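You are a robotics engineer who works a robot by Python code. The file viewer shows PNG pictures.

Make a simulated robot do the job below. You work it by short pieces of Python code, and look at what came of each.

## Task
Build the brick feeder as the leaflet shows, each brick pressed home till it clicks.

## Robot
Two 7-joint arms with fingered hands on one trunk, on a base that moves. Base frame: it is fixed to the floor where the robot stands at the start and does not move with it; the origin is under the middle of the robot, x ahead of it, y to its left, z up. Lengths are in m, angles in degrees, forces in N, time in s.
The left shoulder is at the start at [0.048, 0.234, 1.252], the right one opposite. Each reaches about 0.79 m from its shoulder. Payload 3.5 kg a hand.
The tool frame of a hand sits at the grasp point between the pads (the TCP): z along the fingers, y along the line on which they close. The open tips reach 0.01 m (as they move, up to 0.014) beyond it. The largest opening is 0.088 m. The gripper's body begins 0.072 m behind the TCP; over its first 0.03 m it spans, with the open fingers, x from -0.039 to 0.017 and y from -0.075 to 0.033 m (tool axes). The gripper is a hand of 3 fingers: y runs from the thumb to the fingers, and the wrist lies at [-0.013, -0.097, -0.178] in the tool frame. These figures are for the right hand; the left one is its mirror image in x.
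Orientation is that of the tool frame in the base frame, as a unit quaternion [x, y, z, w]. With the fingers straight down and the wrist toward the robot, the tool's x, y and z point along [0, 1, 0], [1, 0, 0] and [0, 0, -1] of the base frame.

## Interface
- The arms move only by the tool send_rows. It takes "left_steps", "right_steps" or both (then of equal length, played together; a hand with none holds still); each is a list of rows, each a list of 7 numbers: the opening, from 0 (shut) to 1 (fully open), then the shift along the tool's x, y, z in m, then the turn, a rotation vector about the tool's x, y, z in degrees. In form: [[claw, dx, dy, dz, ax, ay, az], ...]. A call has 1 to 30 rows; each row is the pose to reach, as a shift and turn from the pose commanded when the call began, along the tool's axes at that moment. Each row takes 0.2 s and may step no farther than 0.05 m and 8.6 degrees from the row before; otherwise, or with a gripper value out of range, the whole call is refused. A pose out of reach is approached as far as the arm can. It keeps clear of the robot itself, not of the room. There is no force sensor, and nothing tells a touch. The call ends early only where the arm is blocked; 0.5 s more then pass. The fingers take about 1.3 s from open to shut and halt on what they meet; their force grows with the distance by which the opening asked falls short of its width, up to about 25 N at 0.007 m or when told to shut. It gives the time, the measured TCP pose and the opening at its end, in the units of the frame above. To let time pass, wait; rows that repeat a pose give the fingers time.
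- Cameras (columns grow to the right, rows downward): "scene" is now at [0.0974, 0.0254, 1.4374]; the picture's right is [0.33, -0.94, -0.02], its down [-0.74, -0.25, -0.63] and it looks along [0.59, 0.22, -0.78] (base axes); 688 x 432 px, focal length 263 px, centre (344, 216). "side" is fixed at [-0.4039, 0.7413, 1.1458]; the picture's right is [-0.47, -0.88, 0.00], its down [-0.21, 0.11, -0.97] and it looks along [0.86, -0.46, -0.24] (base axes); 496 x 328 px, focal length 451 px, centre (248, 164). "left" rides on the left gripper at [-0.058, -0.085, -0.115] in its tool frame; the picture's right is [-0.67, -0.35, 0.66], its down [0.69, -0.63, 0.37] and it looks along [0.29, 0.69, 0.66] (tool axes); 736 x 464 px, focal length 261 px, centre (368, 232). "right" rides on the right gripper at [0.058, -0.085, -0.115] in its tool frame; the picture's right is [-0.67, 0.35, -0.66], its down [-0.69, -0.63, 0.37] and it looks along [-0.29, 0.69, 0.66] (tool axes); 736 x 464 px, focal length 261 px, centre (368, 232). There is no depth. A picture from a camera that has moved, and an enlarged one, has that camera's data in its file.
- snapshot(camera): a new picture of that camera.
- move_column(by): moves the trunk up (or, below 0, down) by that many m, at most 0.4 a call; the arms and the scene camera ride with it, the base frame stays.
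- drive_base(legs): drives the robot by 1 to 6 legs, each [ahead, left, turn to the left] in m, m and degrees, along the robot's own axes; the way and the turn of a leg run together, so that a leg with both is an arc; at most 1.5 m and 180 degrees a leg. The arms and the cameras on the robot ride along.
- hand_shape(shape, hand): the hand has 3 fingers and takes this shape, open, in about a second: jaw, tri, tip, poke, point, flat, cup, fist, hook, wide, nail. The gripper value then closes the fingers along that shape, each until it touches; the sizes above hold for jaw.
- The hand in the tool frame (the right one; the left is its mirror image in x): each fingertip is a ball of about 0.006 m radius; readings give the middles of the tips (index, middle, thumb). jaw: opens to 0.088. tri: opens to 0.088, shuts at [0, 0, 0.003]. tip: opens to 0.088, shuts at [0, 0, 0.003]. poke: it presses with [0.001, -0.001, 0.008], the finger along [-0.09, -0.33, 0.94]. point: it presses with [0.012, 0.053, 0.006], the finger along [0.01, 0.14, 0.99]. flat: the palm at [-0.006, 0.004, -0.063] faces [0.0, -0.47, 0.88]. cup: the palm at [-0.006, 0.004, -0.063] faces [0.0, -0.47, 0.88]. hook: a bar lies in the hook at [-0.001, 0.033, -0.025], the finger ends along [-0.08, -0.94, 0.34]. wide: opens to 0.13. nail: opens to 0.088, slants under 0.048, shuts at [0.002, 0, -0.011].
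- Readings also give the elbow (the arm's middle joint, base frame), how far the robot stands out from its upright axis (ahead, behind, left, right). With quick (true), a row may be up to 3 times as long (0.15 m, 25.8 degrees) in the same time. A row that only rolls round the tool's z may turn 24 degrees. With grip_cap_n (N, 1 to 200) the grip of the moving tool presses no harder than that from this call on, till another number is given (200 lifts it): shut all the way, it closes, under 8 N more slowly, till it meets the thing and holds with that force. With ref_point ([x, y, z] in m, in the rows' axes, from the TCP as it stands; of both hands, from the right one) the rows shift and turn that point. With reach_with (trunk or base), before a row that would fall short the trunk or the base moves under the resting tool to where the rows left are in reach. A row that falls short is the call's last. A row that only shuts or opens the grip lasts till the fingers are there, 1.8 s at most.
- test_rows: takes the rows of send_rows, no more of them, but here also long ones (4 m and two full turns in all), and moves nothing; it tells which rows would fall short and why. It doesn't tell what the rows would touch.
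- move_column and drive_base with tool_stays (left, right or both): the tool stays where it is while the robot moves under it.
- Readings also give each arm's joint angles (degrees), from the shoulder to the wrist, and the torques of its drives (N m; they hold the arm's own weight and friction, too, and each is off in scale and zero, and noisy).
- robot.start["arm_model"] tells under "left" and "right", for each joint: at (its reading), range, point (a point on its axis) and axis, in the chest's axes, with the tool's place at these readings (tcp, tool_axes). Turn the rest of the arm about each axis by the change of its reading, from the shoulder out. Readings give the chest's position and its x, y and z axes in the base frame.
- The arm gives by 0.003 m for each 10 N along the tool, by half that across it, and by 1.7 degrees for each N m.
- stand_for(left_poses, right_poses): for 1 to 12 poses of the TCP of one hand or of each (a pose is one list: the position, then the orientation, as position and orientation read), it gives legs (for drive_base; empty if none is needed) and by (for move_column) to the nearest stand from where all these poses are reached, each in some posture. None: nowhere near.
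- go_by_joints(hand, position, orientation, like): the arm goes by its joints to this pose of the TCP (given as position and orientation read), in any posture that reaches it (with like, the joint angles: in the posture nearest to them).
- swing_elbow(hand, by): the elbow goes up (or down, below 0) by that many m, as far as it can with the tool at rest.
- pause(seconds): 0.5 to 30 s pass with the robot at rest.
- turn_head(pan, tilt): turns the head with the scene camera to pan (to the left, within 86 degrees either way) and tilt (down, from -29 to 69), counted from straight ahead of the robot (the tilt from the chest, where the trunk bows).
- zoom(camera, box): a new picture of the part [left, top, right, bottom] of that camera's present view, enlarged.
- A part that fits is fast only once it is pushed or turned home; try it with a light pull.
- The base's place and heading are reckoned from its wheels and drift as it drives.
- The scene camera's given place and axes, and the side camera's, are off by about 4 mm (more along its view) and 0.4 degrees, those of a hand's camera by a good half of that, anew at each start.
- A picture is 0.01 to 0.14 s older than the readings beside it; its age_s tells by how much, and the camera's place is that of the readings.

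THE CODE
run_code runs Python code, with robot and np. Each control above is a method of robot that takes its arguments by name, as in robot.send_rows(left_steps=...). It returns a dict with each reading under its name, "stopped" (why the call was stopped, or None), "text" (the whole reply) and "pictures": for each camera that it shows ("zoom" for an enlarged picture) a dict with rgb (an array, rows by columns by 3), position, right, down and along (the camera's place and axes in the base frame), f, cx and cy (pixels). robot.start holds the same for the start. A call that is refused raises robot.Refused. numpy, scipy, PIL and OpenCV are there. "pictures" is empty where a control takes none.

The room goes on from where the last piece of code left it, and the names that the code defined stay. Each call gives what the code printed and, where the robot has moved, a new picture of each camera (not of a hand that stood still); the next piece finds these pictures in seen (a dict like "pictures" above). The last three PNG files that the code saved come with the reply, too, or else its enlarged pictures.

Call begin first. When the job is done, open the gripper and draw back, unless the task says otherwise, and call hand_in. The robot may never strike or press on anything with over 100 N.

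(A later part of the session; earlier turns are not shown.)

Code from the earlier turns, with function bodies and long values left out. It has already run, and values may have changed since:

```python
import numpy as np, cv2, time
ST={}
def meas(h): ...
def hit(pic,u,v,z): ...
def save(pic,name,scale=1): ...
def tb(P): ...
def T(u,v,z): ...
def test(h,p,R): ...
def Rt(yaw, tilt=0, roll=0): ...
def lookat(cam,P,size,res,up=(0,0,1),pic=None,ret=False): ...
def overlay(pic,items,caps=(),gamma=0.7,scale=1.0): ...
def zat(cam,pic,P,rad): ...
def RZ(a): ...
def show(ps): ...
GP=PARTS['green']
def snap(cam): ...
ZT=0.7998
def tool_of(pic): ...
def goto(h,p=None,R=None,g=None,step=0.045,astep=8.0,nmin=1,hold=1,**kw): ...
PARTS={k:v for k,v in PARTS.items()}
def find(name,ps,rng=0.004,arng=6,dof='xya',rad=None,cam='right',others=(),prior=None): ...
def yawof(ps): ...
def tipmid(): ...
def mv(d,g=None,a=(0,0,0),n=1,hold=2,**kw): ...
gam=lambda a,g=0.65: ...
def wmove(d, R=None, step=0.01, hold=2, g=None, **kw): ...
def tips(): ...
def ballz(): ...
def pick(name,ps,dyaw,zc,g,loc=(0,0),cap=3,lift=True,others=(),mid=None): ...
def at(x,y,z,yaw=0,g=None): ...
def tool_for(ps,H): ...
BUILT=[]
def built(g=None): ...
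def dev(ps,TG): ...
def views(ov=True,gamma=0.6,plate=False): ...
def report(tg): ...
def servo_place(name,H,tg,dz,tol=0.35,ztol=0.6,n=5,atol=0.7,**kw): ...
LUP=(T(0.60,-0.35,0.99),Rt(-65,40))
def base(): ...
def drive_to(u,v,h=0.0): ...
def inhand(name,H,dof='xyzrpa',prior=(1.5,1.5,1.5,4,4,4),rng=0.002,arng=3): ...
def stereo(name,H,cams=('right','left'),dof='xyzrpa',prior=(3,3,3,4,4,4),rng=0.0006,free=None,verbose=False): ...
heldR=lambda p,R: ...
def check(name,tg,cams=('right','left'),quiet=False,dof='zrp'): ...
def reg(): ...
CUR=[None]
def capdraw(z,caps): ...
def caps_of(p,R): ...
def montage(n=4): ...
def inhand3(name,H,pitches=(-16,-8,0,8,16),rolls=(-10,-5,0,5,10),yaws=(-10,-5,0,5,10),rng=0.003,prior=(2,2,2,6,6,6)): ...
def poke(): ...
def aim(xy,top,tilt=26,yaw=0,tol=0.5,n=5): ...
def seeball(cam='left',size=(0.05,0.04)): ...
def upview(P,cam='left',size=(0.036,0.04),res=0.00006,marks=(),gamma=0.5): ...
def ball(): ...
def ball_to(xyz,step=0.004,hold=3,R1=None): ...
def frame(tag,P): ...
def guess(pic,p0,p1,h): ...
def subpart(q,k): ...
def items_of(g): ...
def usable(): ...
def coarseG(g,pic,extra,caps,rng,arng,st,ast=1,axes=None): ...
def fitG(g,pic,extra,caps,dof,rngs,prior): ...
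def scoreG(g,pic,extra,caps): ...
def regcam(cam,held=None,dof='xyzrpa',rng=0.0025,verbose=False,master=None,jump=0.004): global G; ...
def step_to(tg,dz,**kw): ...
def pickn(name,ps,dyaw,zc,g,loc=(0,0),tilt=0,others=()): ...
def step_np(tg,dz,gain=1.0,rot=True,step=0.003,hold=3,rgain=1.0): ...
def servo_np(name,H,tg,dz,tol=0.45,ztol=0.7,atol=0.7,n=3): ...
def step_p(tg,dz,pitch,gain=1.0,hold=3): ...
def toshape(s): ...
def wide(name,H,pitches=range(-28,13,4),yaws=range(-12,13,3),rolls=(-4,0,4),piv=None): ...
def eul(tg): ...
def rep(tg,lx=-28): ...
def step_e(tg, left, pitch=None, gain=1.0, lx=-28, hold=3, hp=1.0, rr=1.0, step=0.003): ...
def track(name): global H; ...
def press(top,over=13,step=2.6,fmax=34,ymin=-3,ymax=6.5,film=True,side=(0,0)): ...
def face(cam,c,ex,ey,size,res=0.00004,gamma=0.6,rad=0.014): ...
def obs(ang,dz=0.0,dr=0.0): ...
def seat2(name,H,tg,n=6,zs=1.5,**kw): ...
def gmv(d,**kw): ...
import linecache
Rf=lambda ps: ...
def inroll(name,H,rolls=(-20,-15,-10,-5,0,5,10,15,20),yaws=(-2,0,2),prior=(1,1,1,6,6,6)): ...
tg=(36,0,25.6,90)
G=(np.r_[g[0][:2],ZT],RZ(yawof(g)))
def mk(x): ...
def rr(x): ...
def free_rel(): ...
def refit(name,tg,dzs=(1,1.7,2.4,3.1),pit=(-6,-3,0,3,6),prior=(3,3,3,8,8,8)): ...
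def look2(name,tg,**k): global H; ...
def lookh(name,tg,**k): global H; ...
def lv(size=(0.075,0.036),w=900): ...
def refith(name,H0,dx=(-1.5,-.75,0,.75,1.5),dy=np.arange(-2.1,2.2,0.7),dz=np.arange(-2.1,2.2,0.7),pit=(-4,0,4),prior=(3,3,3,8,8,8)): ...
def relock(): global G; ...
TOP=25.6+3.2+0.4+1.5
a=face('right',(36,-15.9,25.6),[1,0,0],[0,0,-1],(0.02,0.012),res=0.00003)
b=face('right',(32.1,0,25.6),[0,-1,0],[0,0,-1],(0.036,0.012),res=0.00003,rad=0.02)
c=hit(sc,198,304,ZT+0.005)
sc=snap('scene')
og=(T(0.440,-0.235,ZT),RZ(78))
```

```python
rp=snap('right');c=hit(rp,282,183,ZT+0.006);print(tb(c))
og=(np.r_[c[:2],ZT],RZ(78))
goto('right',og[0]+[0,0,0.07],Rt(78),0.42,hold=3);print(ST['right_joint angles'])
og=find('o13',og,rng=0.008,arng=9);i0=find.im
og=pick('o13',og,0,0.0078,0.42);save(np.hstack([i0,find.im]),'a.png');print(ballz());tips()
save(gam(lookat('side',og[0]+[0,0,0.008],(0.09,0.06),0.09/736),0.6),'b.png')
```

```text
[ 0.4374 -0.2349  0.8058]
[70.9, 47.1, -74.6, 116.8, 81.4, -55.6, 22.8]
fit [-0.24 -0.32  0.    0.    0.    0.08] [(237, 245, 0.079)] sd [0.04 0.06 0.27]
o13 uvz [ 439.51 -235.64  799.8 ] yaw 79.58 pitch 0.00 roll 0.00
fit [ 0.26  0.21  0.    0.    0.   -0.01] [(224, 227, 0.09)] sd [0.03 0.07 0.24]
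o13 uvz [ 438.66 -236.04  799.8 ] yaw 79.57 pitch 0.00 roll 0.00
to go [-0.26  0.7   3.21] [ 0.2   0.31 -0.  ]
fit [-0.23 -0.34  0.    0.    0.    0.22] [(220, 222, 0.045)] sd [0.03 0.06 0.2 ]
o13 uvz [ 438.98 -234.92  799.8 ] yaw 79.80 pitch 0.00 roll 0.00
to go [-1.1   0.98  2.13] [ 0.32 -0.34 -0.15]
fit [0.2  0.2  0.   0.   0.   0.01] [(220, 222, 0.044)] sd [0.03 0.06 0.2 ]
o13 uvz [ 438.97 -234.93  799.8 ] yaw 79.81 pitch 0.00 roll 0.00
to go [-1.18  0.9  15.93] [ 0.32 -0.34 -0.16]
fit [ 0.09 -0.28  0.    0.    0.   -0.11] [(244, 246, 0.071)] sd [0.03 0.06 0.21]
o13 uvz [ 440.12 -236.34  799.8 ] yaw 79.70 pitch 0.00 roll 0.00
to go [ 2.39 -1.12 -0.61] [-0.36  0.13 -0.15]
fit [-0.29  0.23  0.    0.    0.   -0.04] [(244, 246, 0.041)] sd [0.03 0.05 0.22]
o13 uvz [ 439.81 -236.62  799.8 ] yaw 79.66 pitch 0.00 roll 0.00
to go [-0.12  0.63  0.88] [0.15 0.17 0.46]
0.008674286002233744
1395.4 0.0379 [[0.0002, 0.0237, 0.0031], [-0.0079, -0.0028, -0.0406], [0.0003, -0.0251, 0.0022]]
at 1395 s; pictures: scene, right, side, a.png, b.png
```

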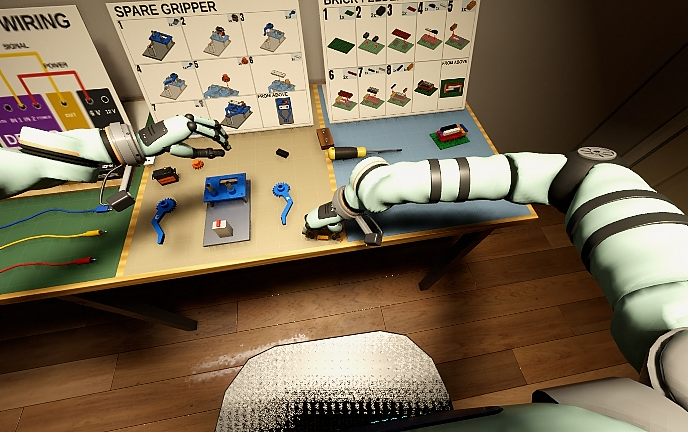

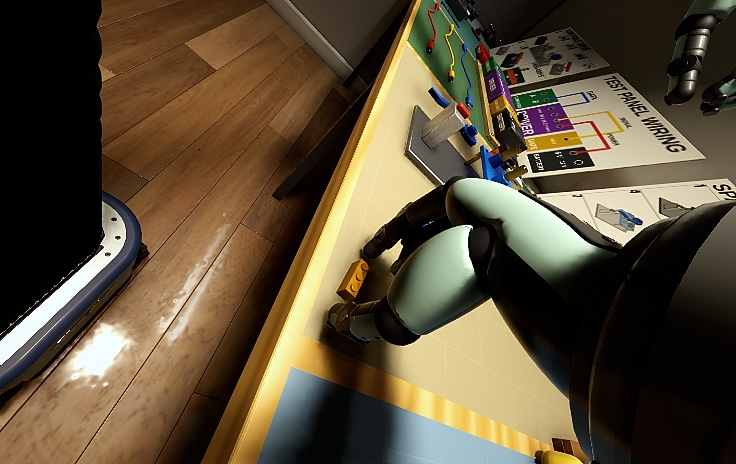

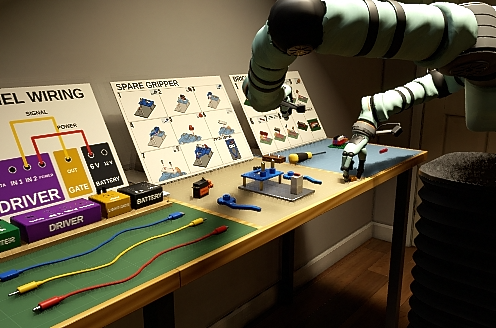

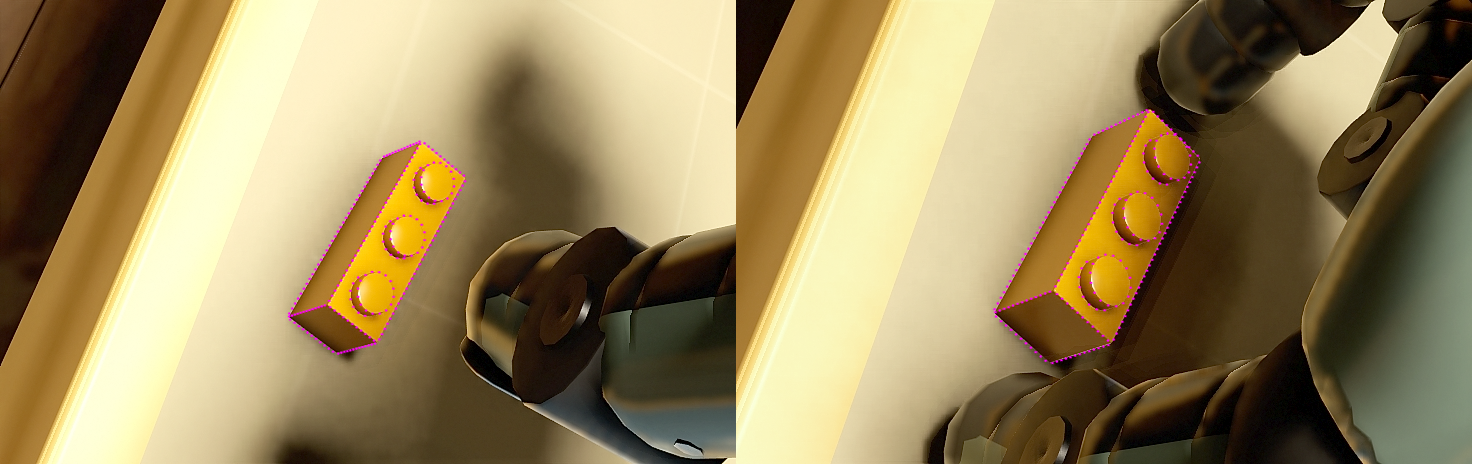

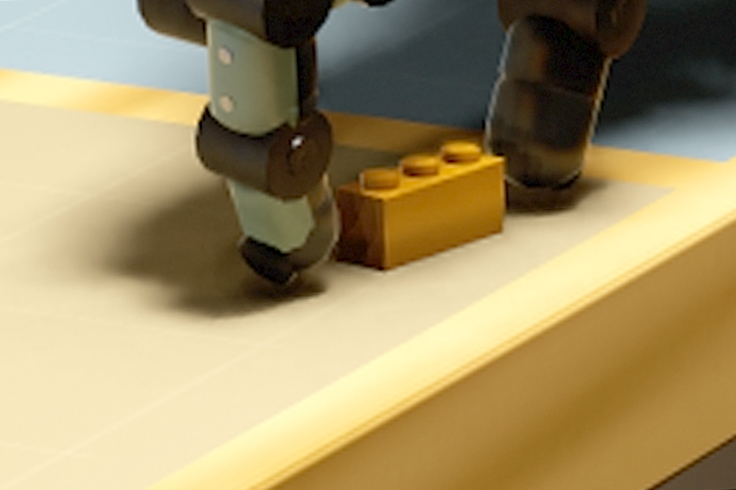

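```python
mv([0,0.5,1.1],hold=2);og=find('o13',og,rng=0.002,arng=0.75);print(ballz())
p,Rr=tool_of(find.z);print('rel',Rr.inv().apply(og[0]-p)*1000,tipmid()*1000)
mv([0,0,0],g=0.0,hold=1,grip_cap_n=3);tips()
p,Rr=tool_of(snap('right'));H=(Rr.inv().apply(og[0]-p),Rr.inv()*og[1]);H[0][1]=tipmid()[1];print(H[0]*1000)
wmove([2,0,8],step=0.003);tips();H=inhand('o13',H,prior=(.7,.7,.7,4,4,4));save(find.im,'a.png')
save(gam(lookat('side',og[0]+[0,0,0.012],(0.09,0.06),0.09/736),0.6),'b.png')
```

```text
fit [ 0.27  0.35  0.    0.    0.   -0.  ] [(244, 246, 0.047)] sd [0.03 0.05 0.21]
o13 uvz [ 438.76 -236.47  799.8 ] yaw 79.66 pitch 0.00 roll 0.00
0.007301818798408077
rel [ 0.2975 -0.5405  9.9524] [ 0.25 -0.7   2.65]
1397.0 0.0262 [[0.0004, 0.0188, 0.0033], [-0.0071, -0.0035, -0.0399], [0.0008, -0.0181, 0.0018]]
[ 0.2281  0.35   10.3006]
1398.2 0.0171 [[-0.0005, 0.0157, 0.0036], [-0.0077, -0.0028, -0.044], [0.0002, -0.0163, 0.0033]]
in hand [ 0.26 -0.31 10.87] by tips [ 0.26 -0.3  10.89] grip height 7.4 uvz [ 441.34 -237.5   806.03] yaw 81.01 pitch 1.13 roll 0.12
at 1398 s; pictures: scene, right, side, a.png, b.png
```

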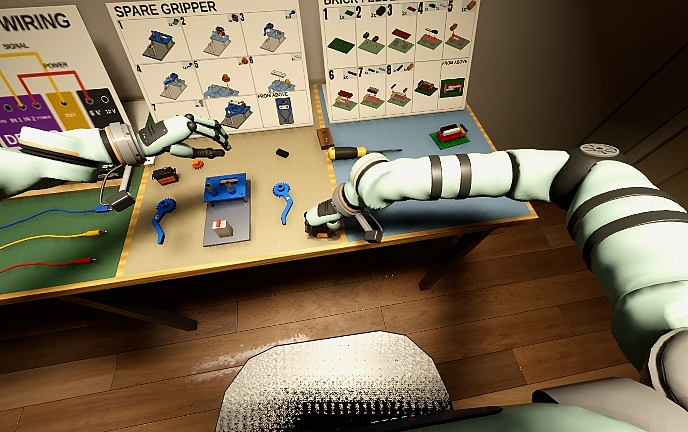

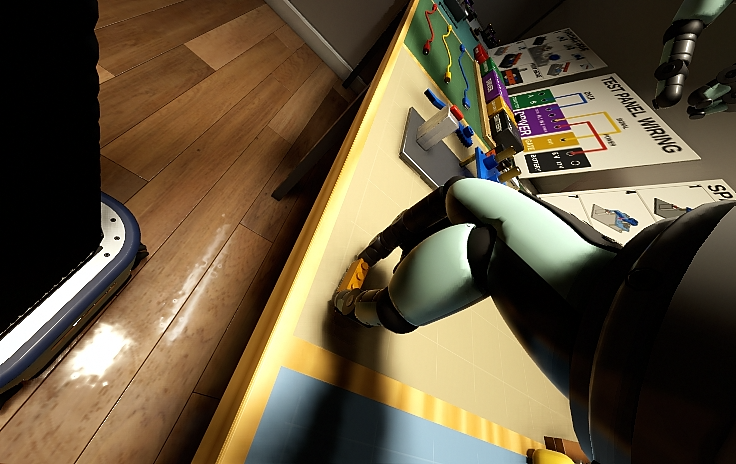

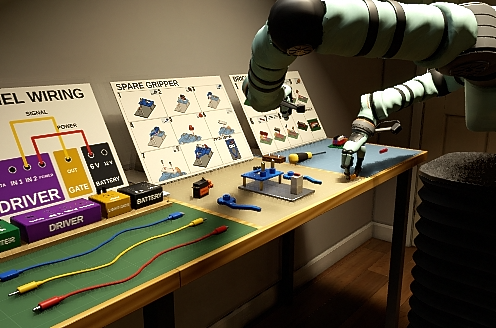

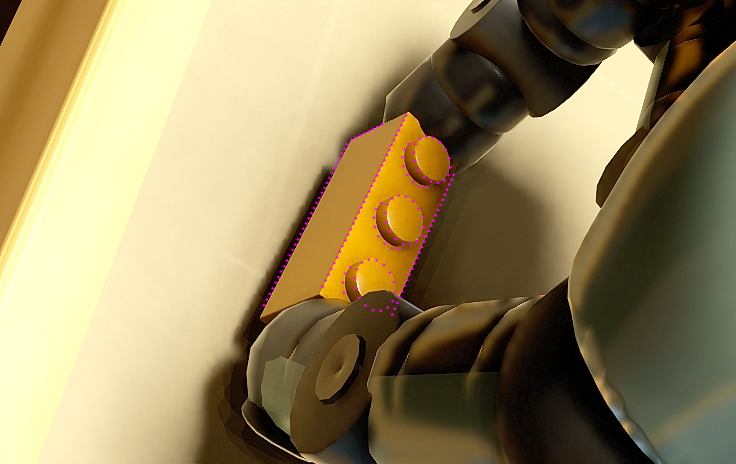

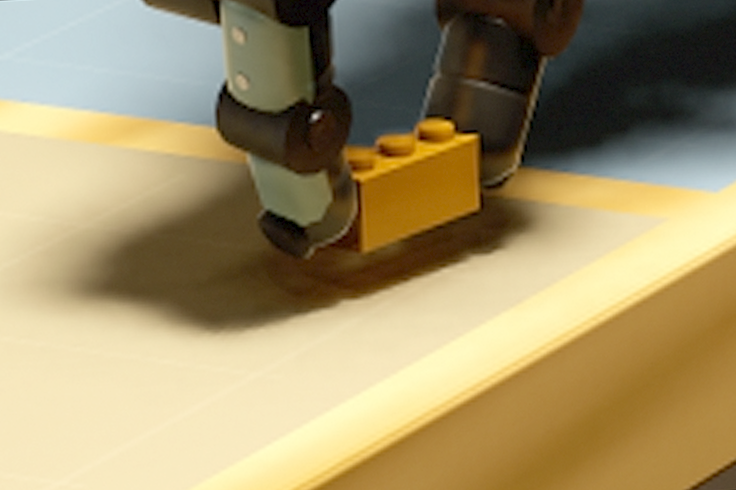

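```python
wmove([15,0,12],step=0.004);tips()
p,R=tool_of(snap('right'));P=p+R.apply([0,0,0.004])
a=gam(lookat('right',P,(0.05,0.034),0.05/800),0.5);b=gam(lookat('left',P,(0.05,0.034),0.05/800),0.5)
c=gam(lookat('scene',P,(0.05,0.034),0.05/800),0.5);d=gam(lookat('side',P,(0.05,0.034),0.05/800),0.5)
save(np.vstack([np.hstack([a,b]),np.hstack([c,d])]),'a.png')
H=inhand('o13',H,prior=(.7,.7,.7,4,4,4))
```

```text
1399.7 0.0171 [[-0.0005, 0.0157, 0.0036], [-0.0077, -0.0028, -0.044], [0.0002, -0.0163, 0.0033]]
in hand [ 0.29 -0.26 10.95] by tips [ 0.31 -0.3  10.9 ] grip height 7.5 uvz [ 454.97 -235.58  819.02] yaw 80.50 pitch 2.07 roll 0.31
at 1400 s; pictures: scene, right, side, a.png
```

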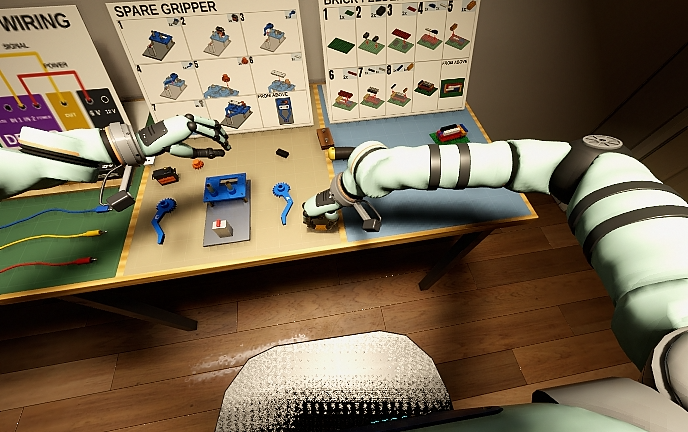

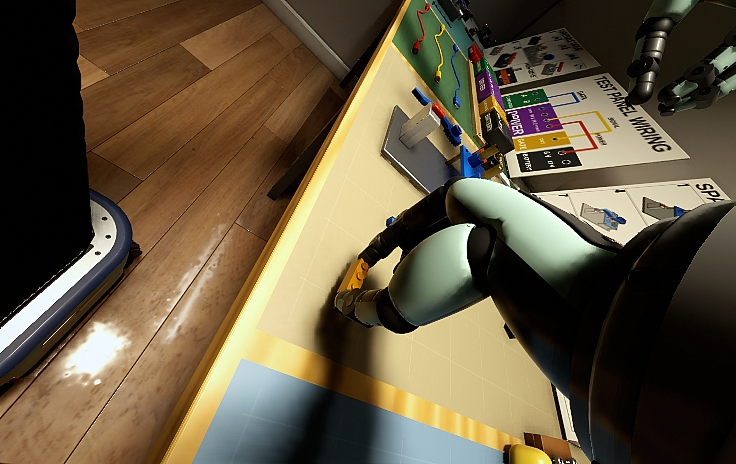

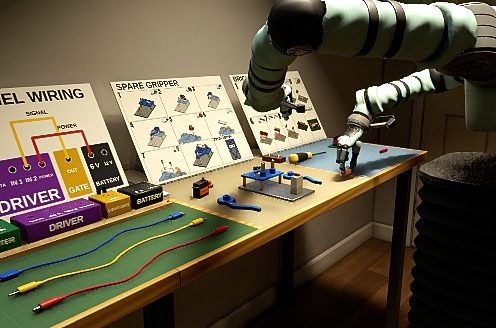

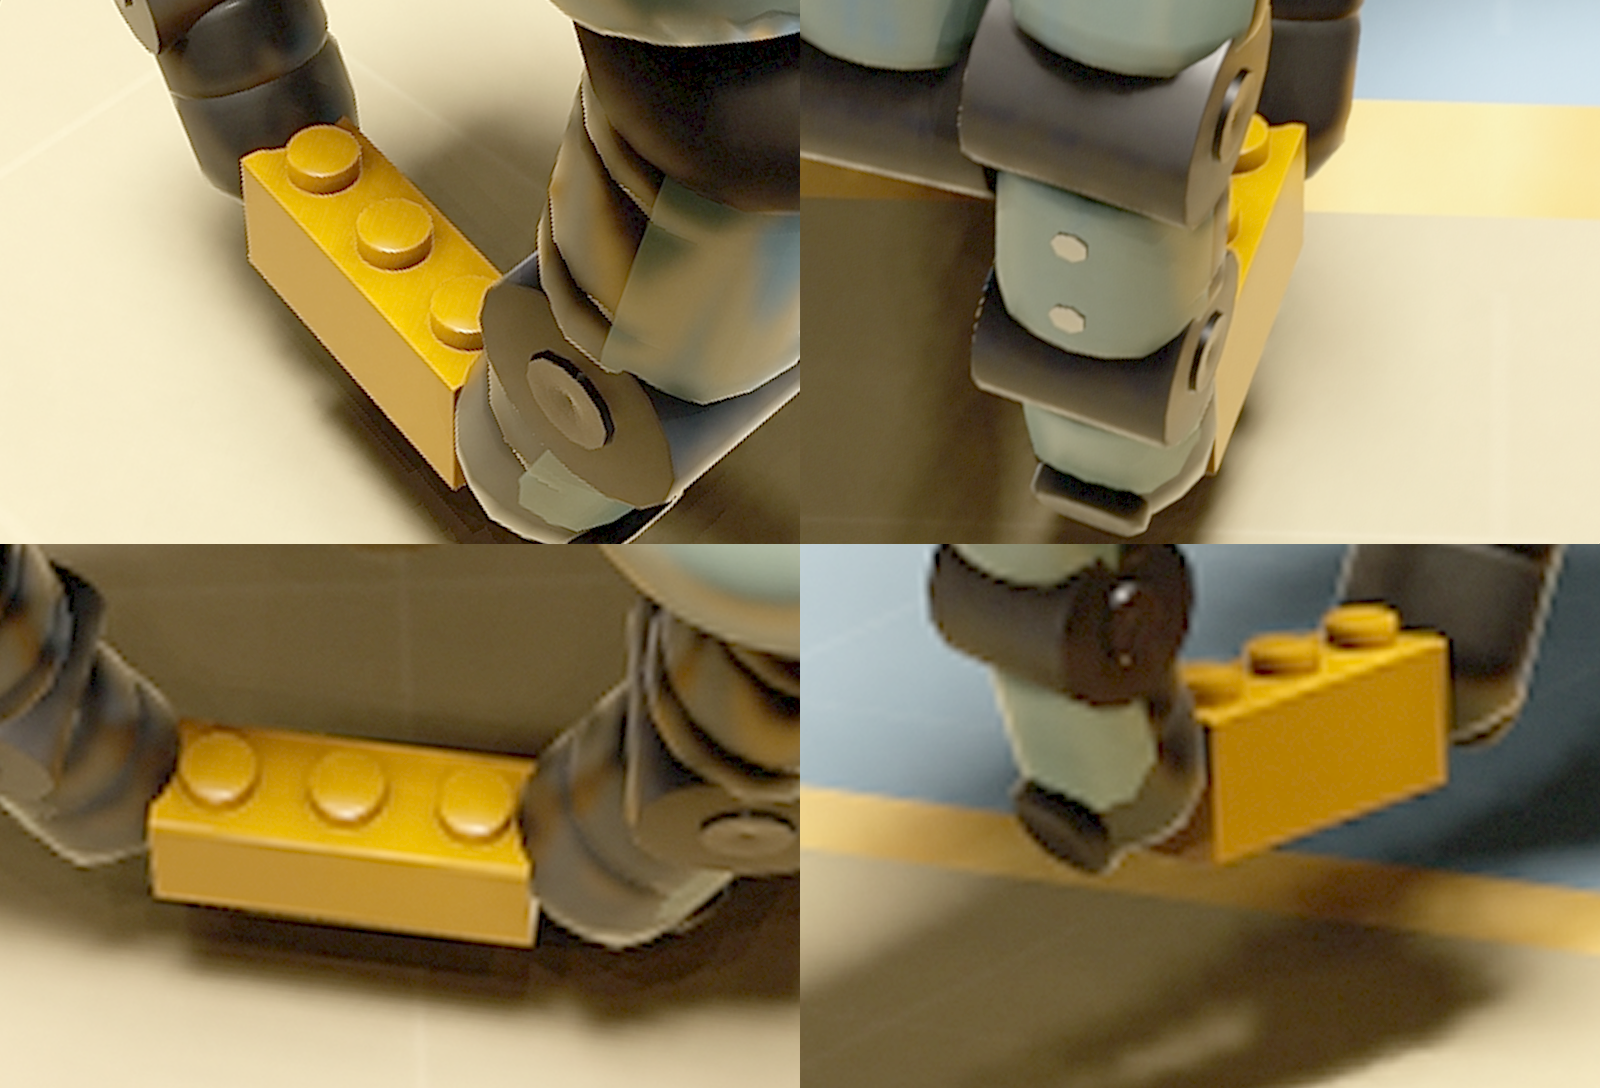

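```python
wmove([10,0,50],step=0.012,hold=0)
goto('right',T(0.52,-0.36,0.91),Rt(14),step=0.03,astep=4)
drive_to(0.14,-0.48);print(show(meas('right')),show(meas('left')))
H=inhand('o13',H,prior=(.7,.7,.7,4,4,4),rng=0.0012);tips()
tg=(-36,4,25.6,90);CUR[0]=lambda p,R:(PARTS['o13'],(p+R.apply(H[0]),R*H[1]))
p,R=tool_for(at(*tg),H);goto('right',p+[0,0,0.05]+T(-0.02,0,0),R,step=0.02,astep=4,hold=2)
save(overlay(zat('right',snap('right'),G[0]+[0,0,0.01],0.07),[(GP,G)]+built(),()),'a.png');print(ST['right_joint angles'])
```

```text
None (np.float64(0.13647390607744292), np.float64(-0.47389685898934303), -0.25)
uvz [ 615.41 -609.73  910.  ] yaw 103.79 pitch 0.11 roll -179.54 uvz [ 644.29 -327.21  988.4 ] yaw 24.99 pitch 0.25 roll 140.20
in hand [ 0.49 -0.39 11.01] by tips [ 0.27 -0.05 11.49] grip height 8.2 uvz [ 614.65 -609.33  898.53] yaw 13.30 pitch 2.66 roll 0.50
1408.1 0.017 [[-0.0005, 0.0157, 0.0036], [-0.0077, -0.0028, -0.044], [0.0015, -0.0158, 0.0029]]
[70.4, 51.9, -69.1, 106.7, 61.8, -76.2, 86.8]
at 1410 s; pictures: scene, right, left, side, a.png
```

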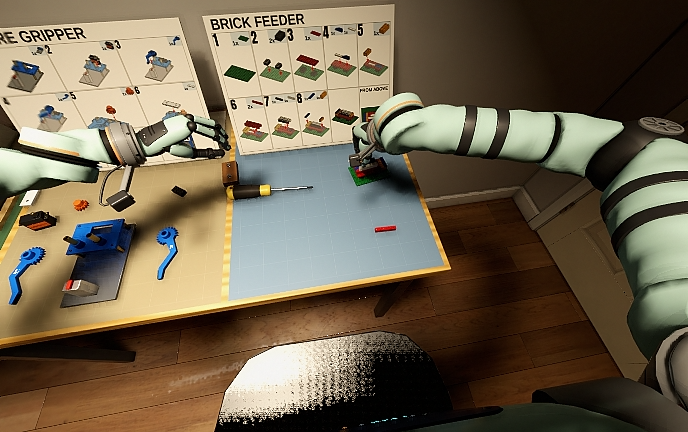

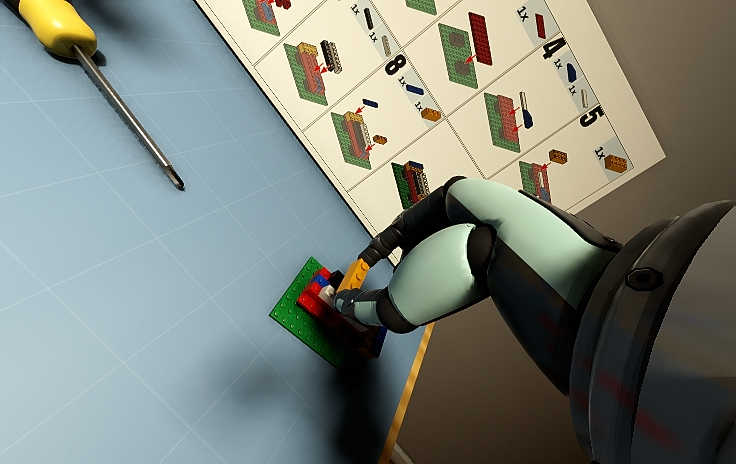

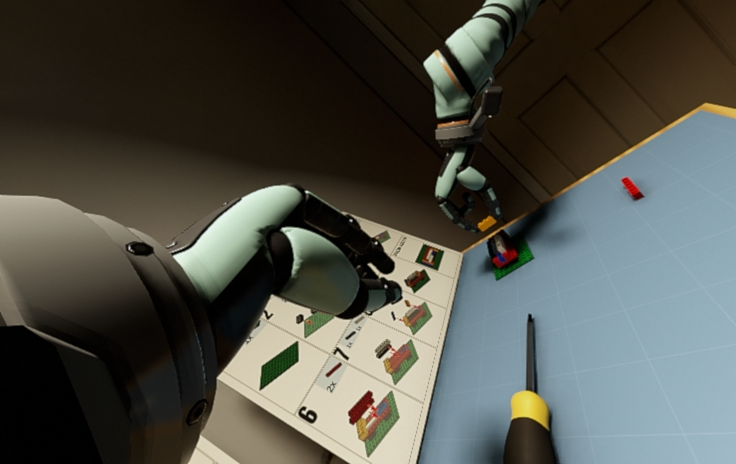

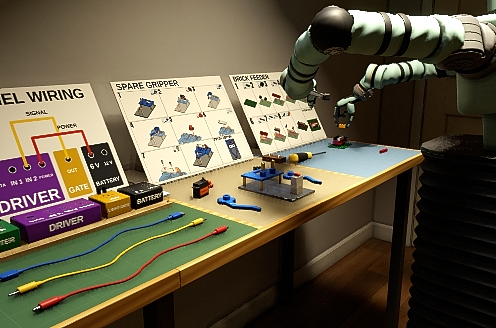

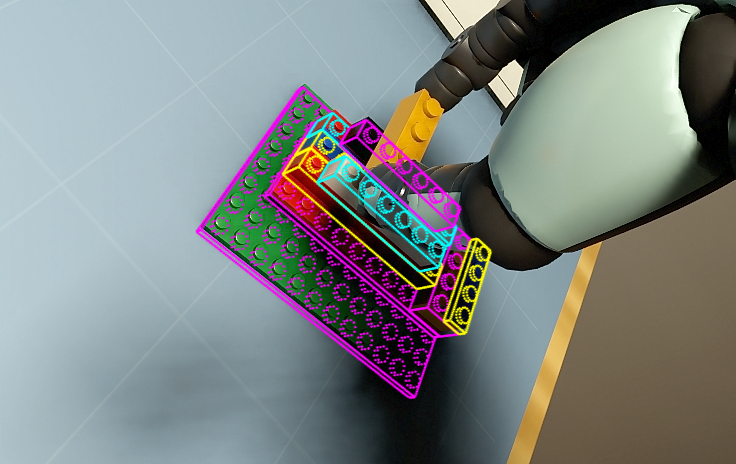

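```python
relock();reg();print(show(G),regcam.q)
p,R=tool_for(at(*tg),H);goto('right',p+[0,0,0.04],R,step=0.01,hold=0);goto('right',p+[0,0,0.017]+G[1].apply([-0.002,0,0]),R,step=0.01,hold=2)
LO=obs(3,0,0.025)
goto('left',LO[0]+[0,0,0.04],LO[1],step=0.03,hold=0);goto('left',*LO,step=0.02,hold=3)
kw=dict(prior=(3,3,3,5,5,5))
H=stereo('o13',H,rng=0.001,**kw);report(tg);H=stereo('o13',H,rng=0,**kw);report(tg);tips();save(views(),'a.png');save(views(plate=True),'b.png')
```

```text
[(np.float64(0.13), np.float64(0.11)), (np.float64(0.074), np.float64(0.21)), (np.float64(0.07), np.float64(0.26)), (np.float64(0.07), np.float64(0.22)), (np.float64(0.067), np.float64(0.29)), (np.float64(0.05), np.float64(0.61)), (np.float64(0.043), np.float64(0.64)), (np.float64(0.04), np.float64(0.5)), (np.float64(0.039), np.float64(0.5))]
relock uvz [ 709.16 -624.66  799.8 ] yaw -77.55 pitch 0.00 roll 0.00
uvz [ 709.16 -624.66  799.8 ] yaw -77.55 pitch 0.00 roll 0.00 0.08431622289917888
dev [-1.21  0.37 15.98] rot [ 0.87 -0.83  0.64] | hand [ 0.02  0.2  11.66] [0.04, 0.11] j1 13.6 j6 0.12
dev [-1.19  0.38 15.95] rot [ 1.   -0.9   0.73] | hand [ 0.01  0.21 11.69] [0.03, 0.11] j1 13.6 j6 0.12
1415.0 0.017 [[-0.0005, 0.0157, 0.0036], [-0.0077, -0.0028, -0.044], [0.0015, -0.0158, 0.0029]]
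at 1415 s; pictures: scene, right, left, side, a.png, b.png
```

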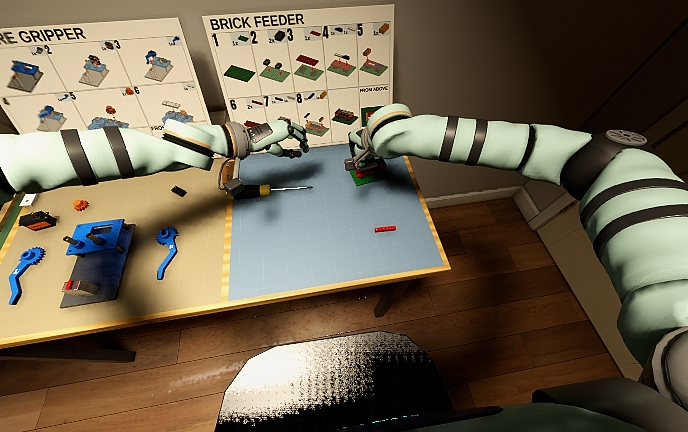

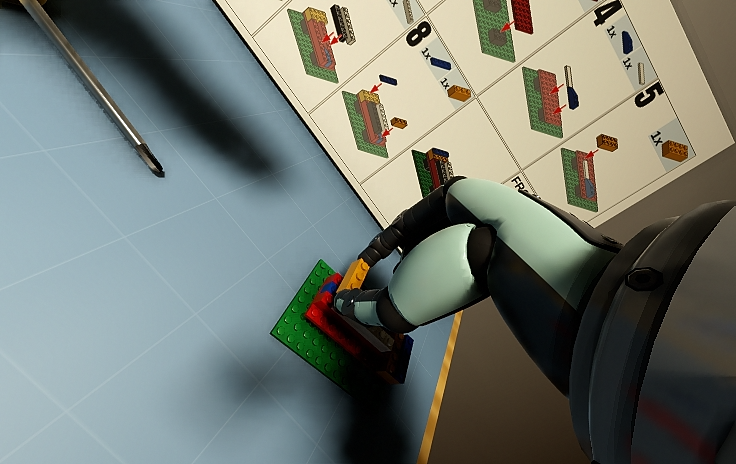

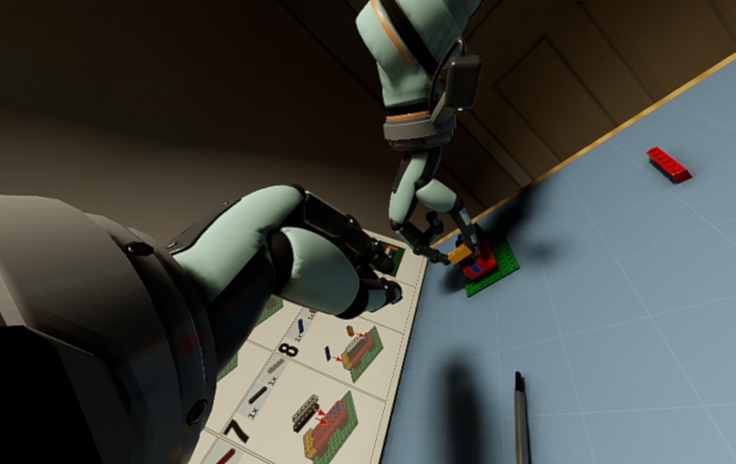

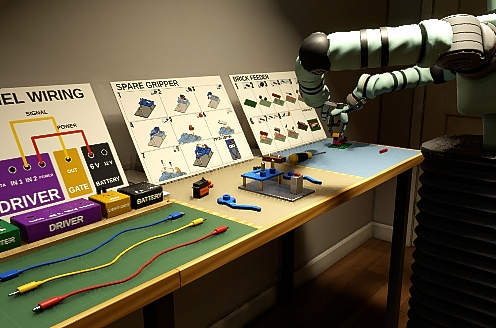

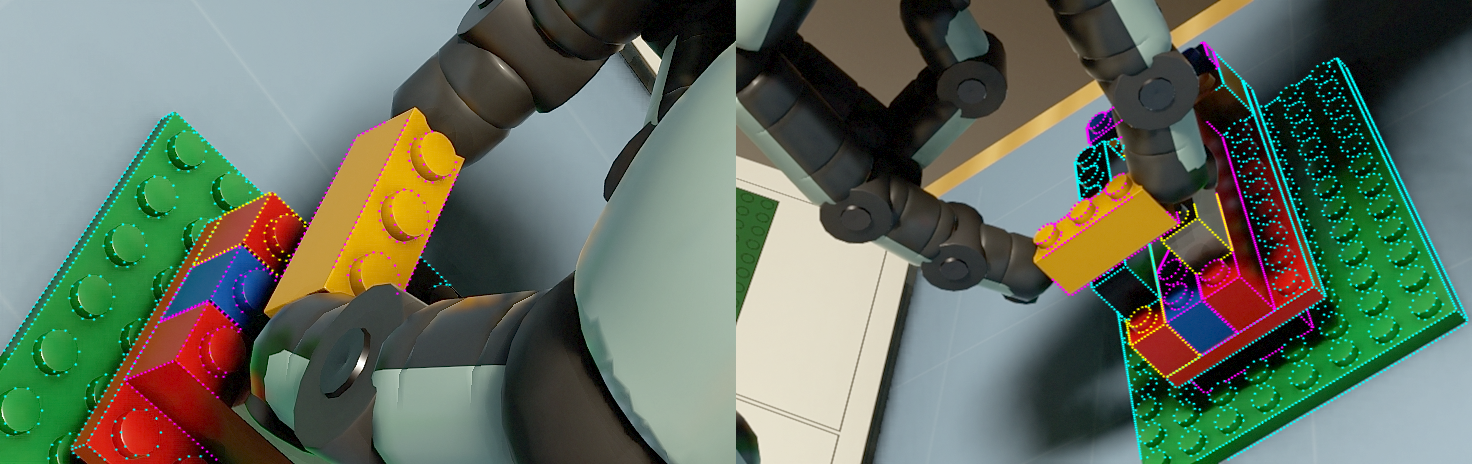

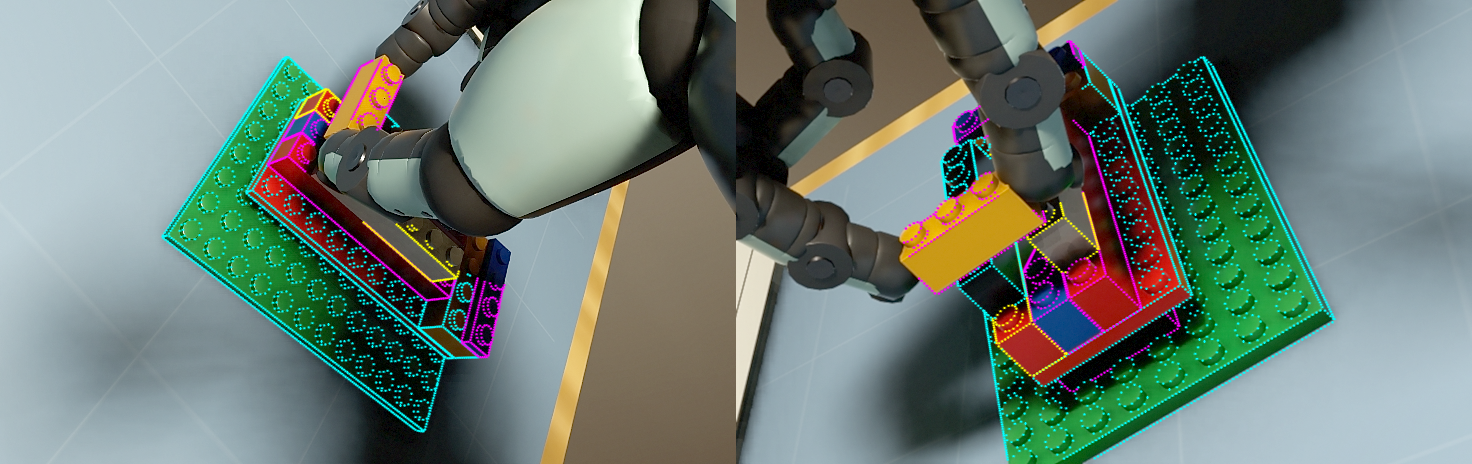

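```python
tg2=(-37.4,4,25.6,90)
H=servo_place('o13',H,tg2,11.5,n=2,tol=0.6,ztol=0.9,**kw)
H=servo_place('o13',H,tg2,4.5,n=2,tol=0.6,ztol=0.8,**kw);tips();save(views(),'a.png')
```

```text
dev [ 0.21  0.38 15.95] rot [ 1.   -0.9   0.73] | hand [ 0.01  0.21 11.69] [0.03, 0.11] j1 13.6 j6 0.12
dev [ 0.02 -0.62 12.1 ] rot [-0.78  0.04 -0.62] | hand [ 0.14  0.12 11.4 ] [0.02, 0.13] j1 13.8 j6 0.08
base now uvz [ 711.16 -624.82  799.8 ] yaw -77.55 pitch 0.00 roll 0.00
dev [-0.74  0.38 11.28] rot [ 0.2  -0.25 -0.02] | hand [ 0.05  0.24 11.58] [0.02, 0.14] j1 13.7 j6 0.06
dev [-0.74  0.38 11.28] rot [ 0.2  -0.25 -0.02] | hand [ 0.05  0.24 11.58] [0.02, 0.14] j1 13.7 j6 0.06
dev [0.64 0.17 5.11] rot [ 0.45 -0.47  0.19] | hand [-0.02  0.29 11.62] [0.02, 0.12] j1 13.7 j6 0.06
dev [0.17 0.2  4.47] rot [0.08 0.01 0.11] | hand [ 0.    0.26 11.56] [0.02, 0.12] j1 13.8 j6 0.10
1419.2 0.017 [[-0.0005, 0.0157, 0.0036], [-0.0077, -0.0028, -0.044], [0.0015, -0.0158, 0.0029]]
at 1419 s; pictures: scene, right, side, a.png
```

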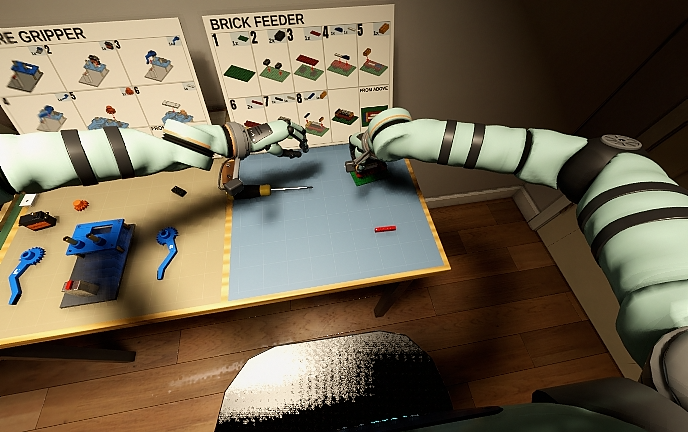

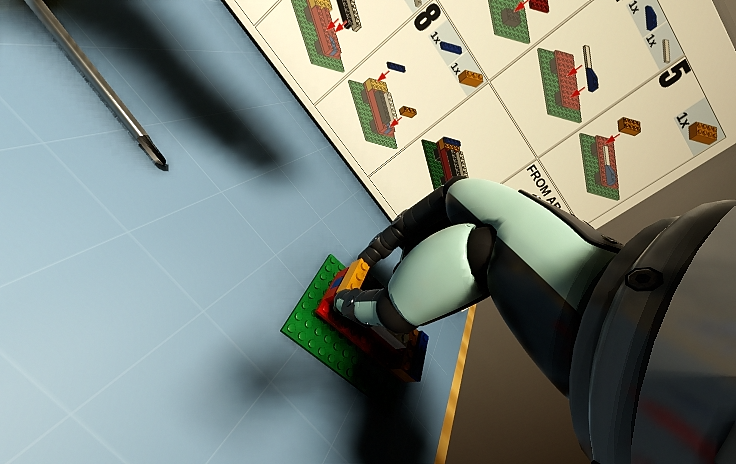

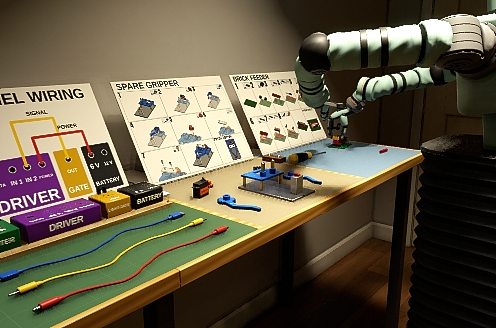

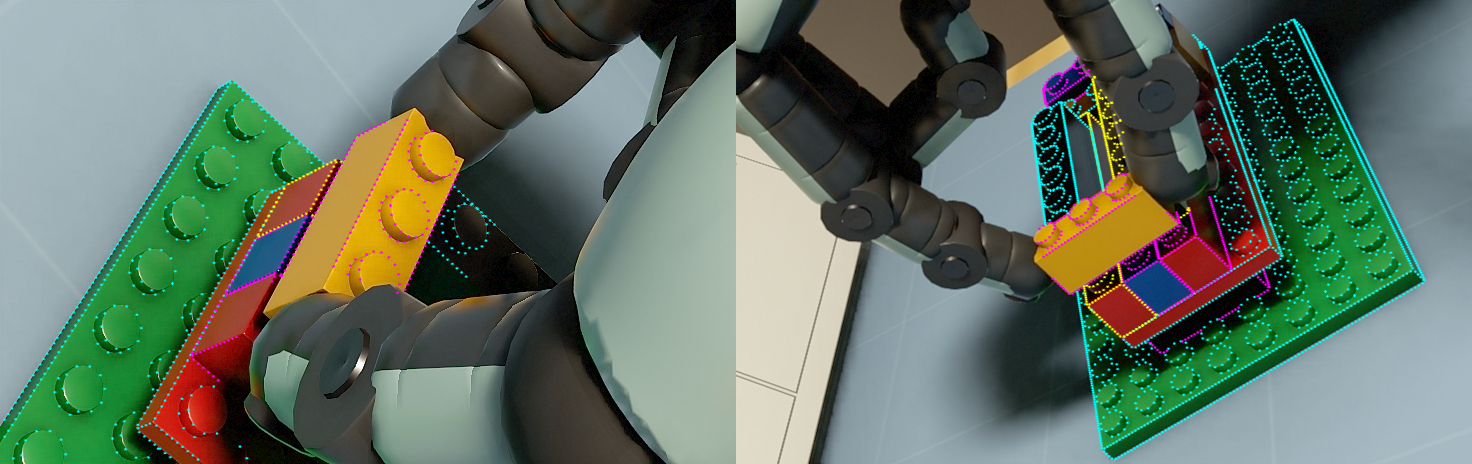

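```python
tg3=(-36.25,4,25.6,90)
H=servo_place('o13',H,tg3,3.0,n=4,tol=0.4,ztol=0.7,**kw)
H,ok=seat2('o13',H,tg,zs=1.55,**kw);print(ok);tips();save(views(),'a.png')
```

```text
dev [-0.98  0.2   4.47] rot [0.08 0.01 0.11] | hand [ 0.    0.26 11.56] [0.02, 0.12] j1 13.8 j6 0.10
dev [-0.34  0.03  2.55] rot [-0.17  0.4  -0.07] | hand [ 0.1   0.16 11.46] [0.02, 0.15] j1 13.3 j6 0.09
dev [-0.7   0.03  2.34] rot [-0.24  0.46 -0.08] | hand [ 0.12  0.16 11.47] [0.02, 0.14] j1 13.6 j6 0.12
dev [ 0.04 -0.17  1.72] rot [-0.22  0.53 -0.08] | hand [ 0.11  0.16 11.52] [0.03, 0.12] j1 13.7 j6 0.09
dev [-0.01 -0.02  1.42] rot [-0.16 -0.43 -0.33] | hand [ 0.05  0.16 11.36] [0.02, 0.1] j1 13.4 j6 0.10
seated, F -0.8
True
1422.8 0.017 [[-0.0005, 0.0157, 0.0036], [-0.0077, -0.0028, -0.044], [0.0015, -0.0158, 0.0029]]
at 1423 s; pictures: scene, right, side, a.png
```

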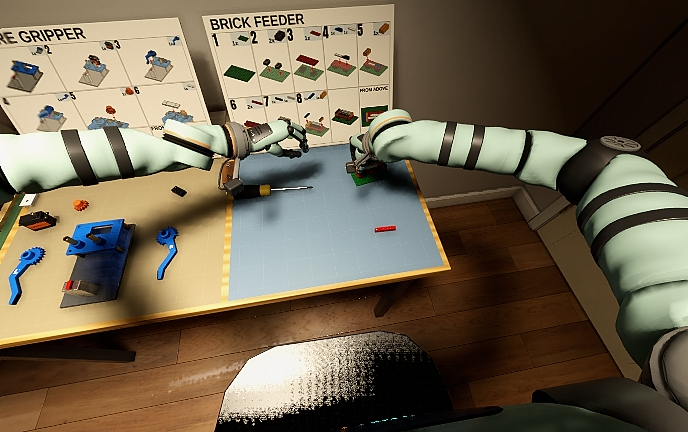

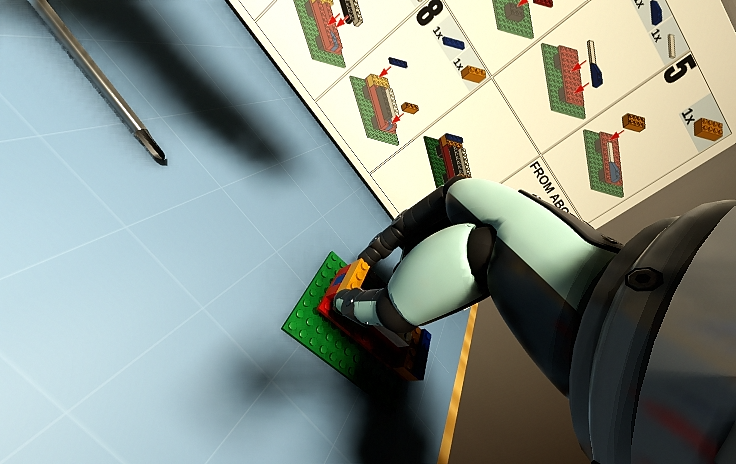

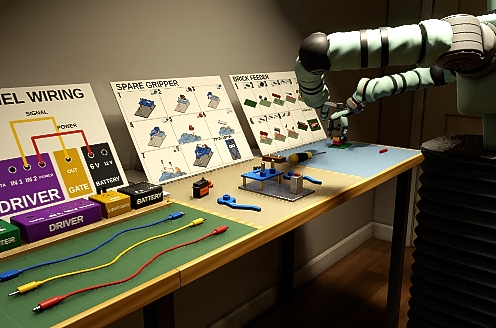

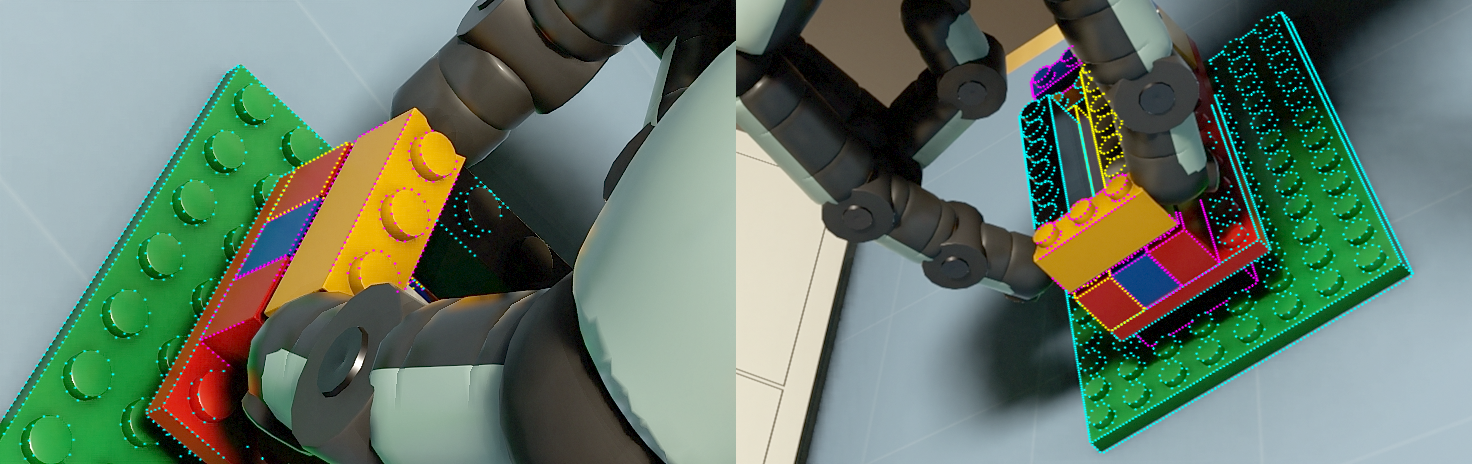

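```python
mv([0,0,0],g=0.37,hold=3);tips()
CUR[0]=lambda p,R:(PARTS['o13'],at(-36,4,27,90))
stereo('o13',H,free=(-36,4,27,90),**kw);report(tg);print(show(G));save(views(False),'a.png')
```

```text
1424.8 0.0335 [[0.0003, 0.0223, 0.0025], [-0.0072, -0.0036, -0.0406], [0.0011, -0.0229, 0.0027]]
dev [-0.01 -0.01  1.5 ] rot [ 0.34  0.24 -0.02] | hand [ 0.04  0.01 11.14] [0.04, 0.09] j1 13.6 j6 0.15
uvz [ 711.16 -624.82  799.8 ] yaw -77.55 pitch 0.00 roll 0.00
at 1425 s; pictures: scene, right, side, a.png
```

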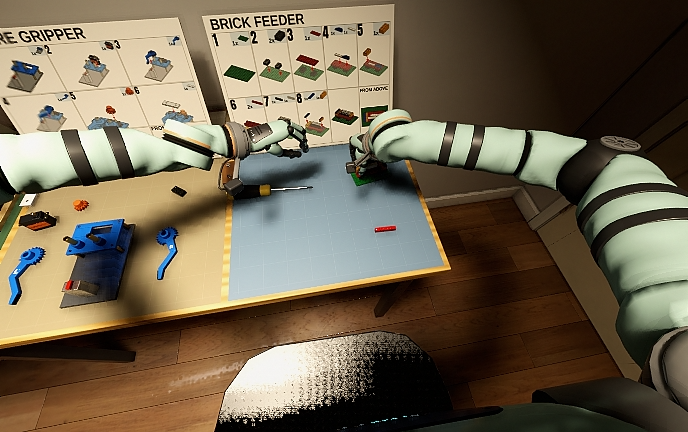

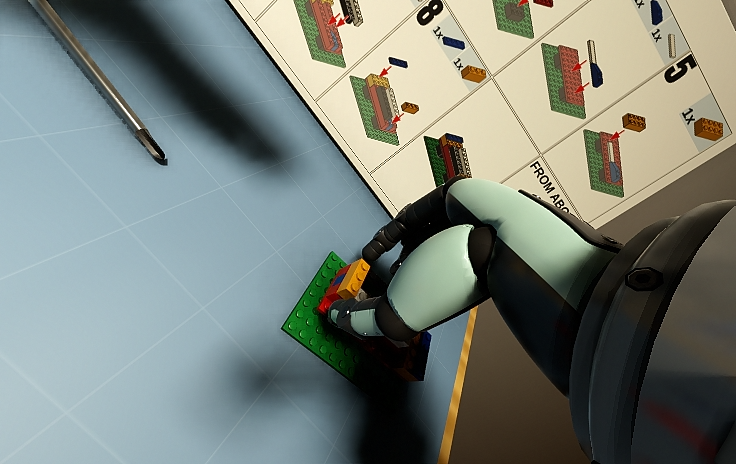

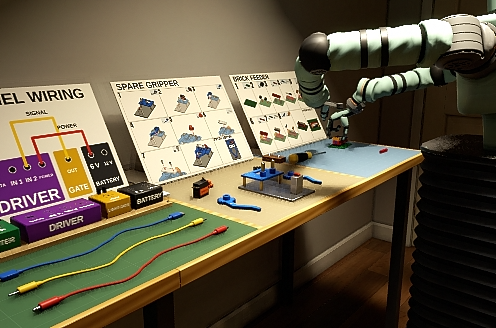

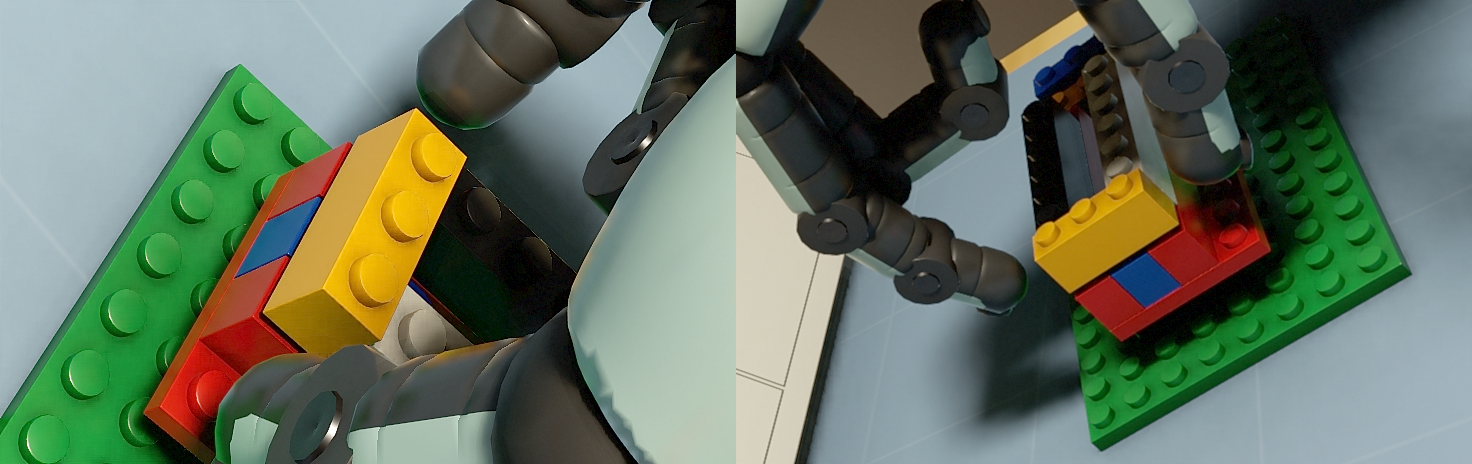

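```python
wmove([0,0,5],step=0.003,hold=0);wmove([-5,0,55],step=0.012)
poke()
goto('right',at(-36,-2,25.6+9.6+40)[0],Rt(yawof(G)+90,26),step=0.03,hold=2)
TOP=25.6+9.6+1.45+1.5
aim((-35.7,0.5),TOP,yaw=0)
b=ball();im=upview(at(b[0],b[1],TOP)[0],marks=[(at(*b)[0],0.006),(at(-36,0,TOP)[0],0.0003)]);
im2=upview(at(b[0],b[1],TOP)[0],cam='right',marks=[(at(*b)[0],0.006),(at(-36,0,TOP)[0],0.0003)]);save(np.hstack([im,im2]),'up.png')
```

```text
base now uvz [ 709.45 -623.9   799.8 ] yaw -77.71 pitch 0.00 roll 0.00
aim [-35.4   0.8  47.2]
at 1434 s; pictures: scene, right, side, up.png
```

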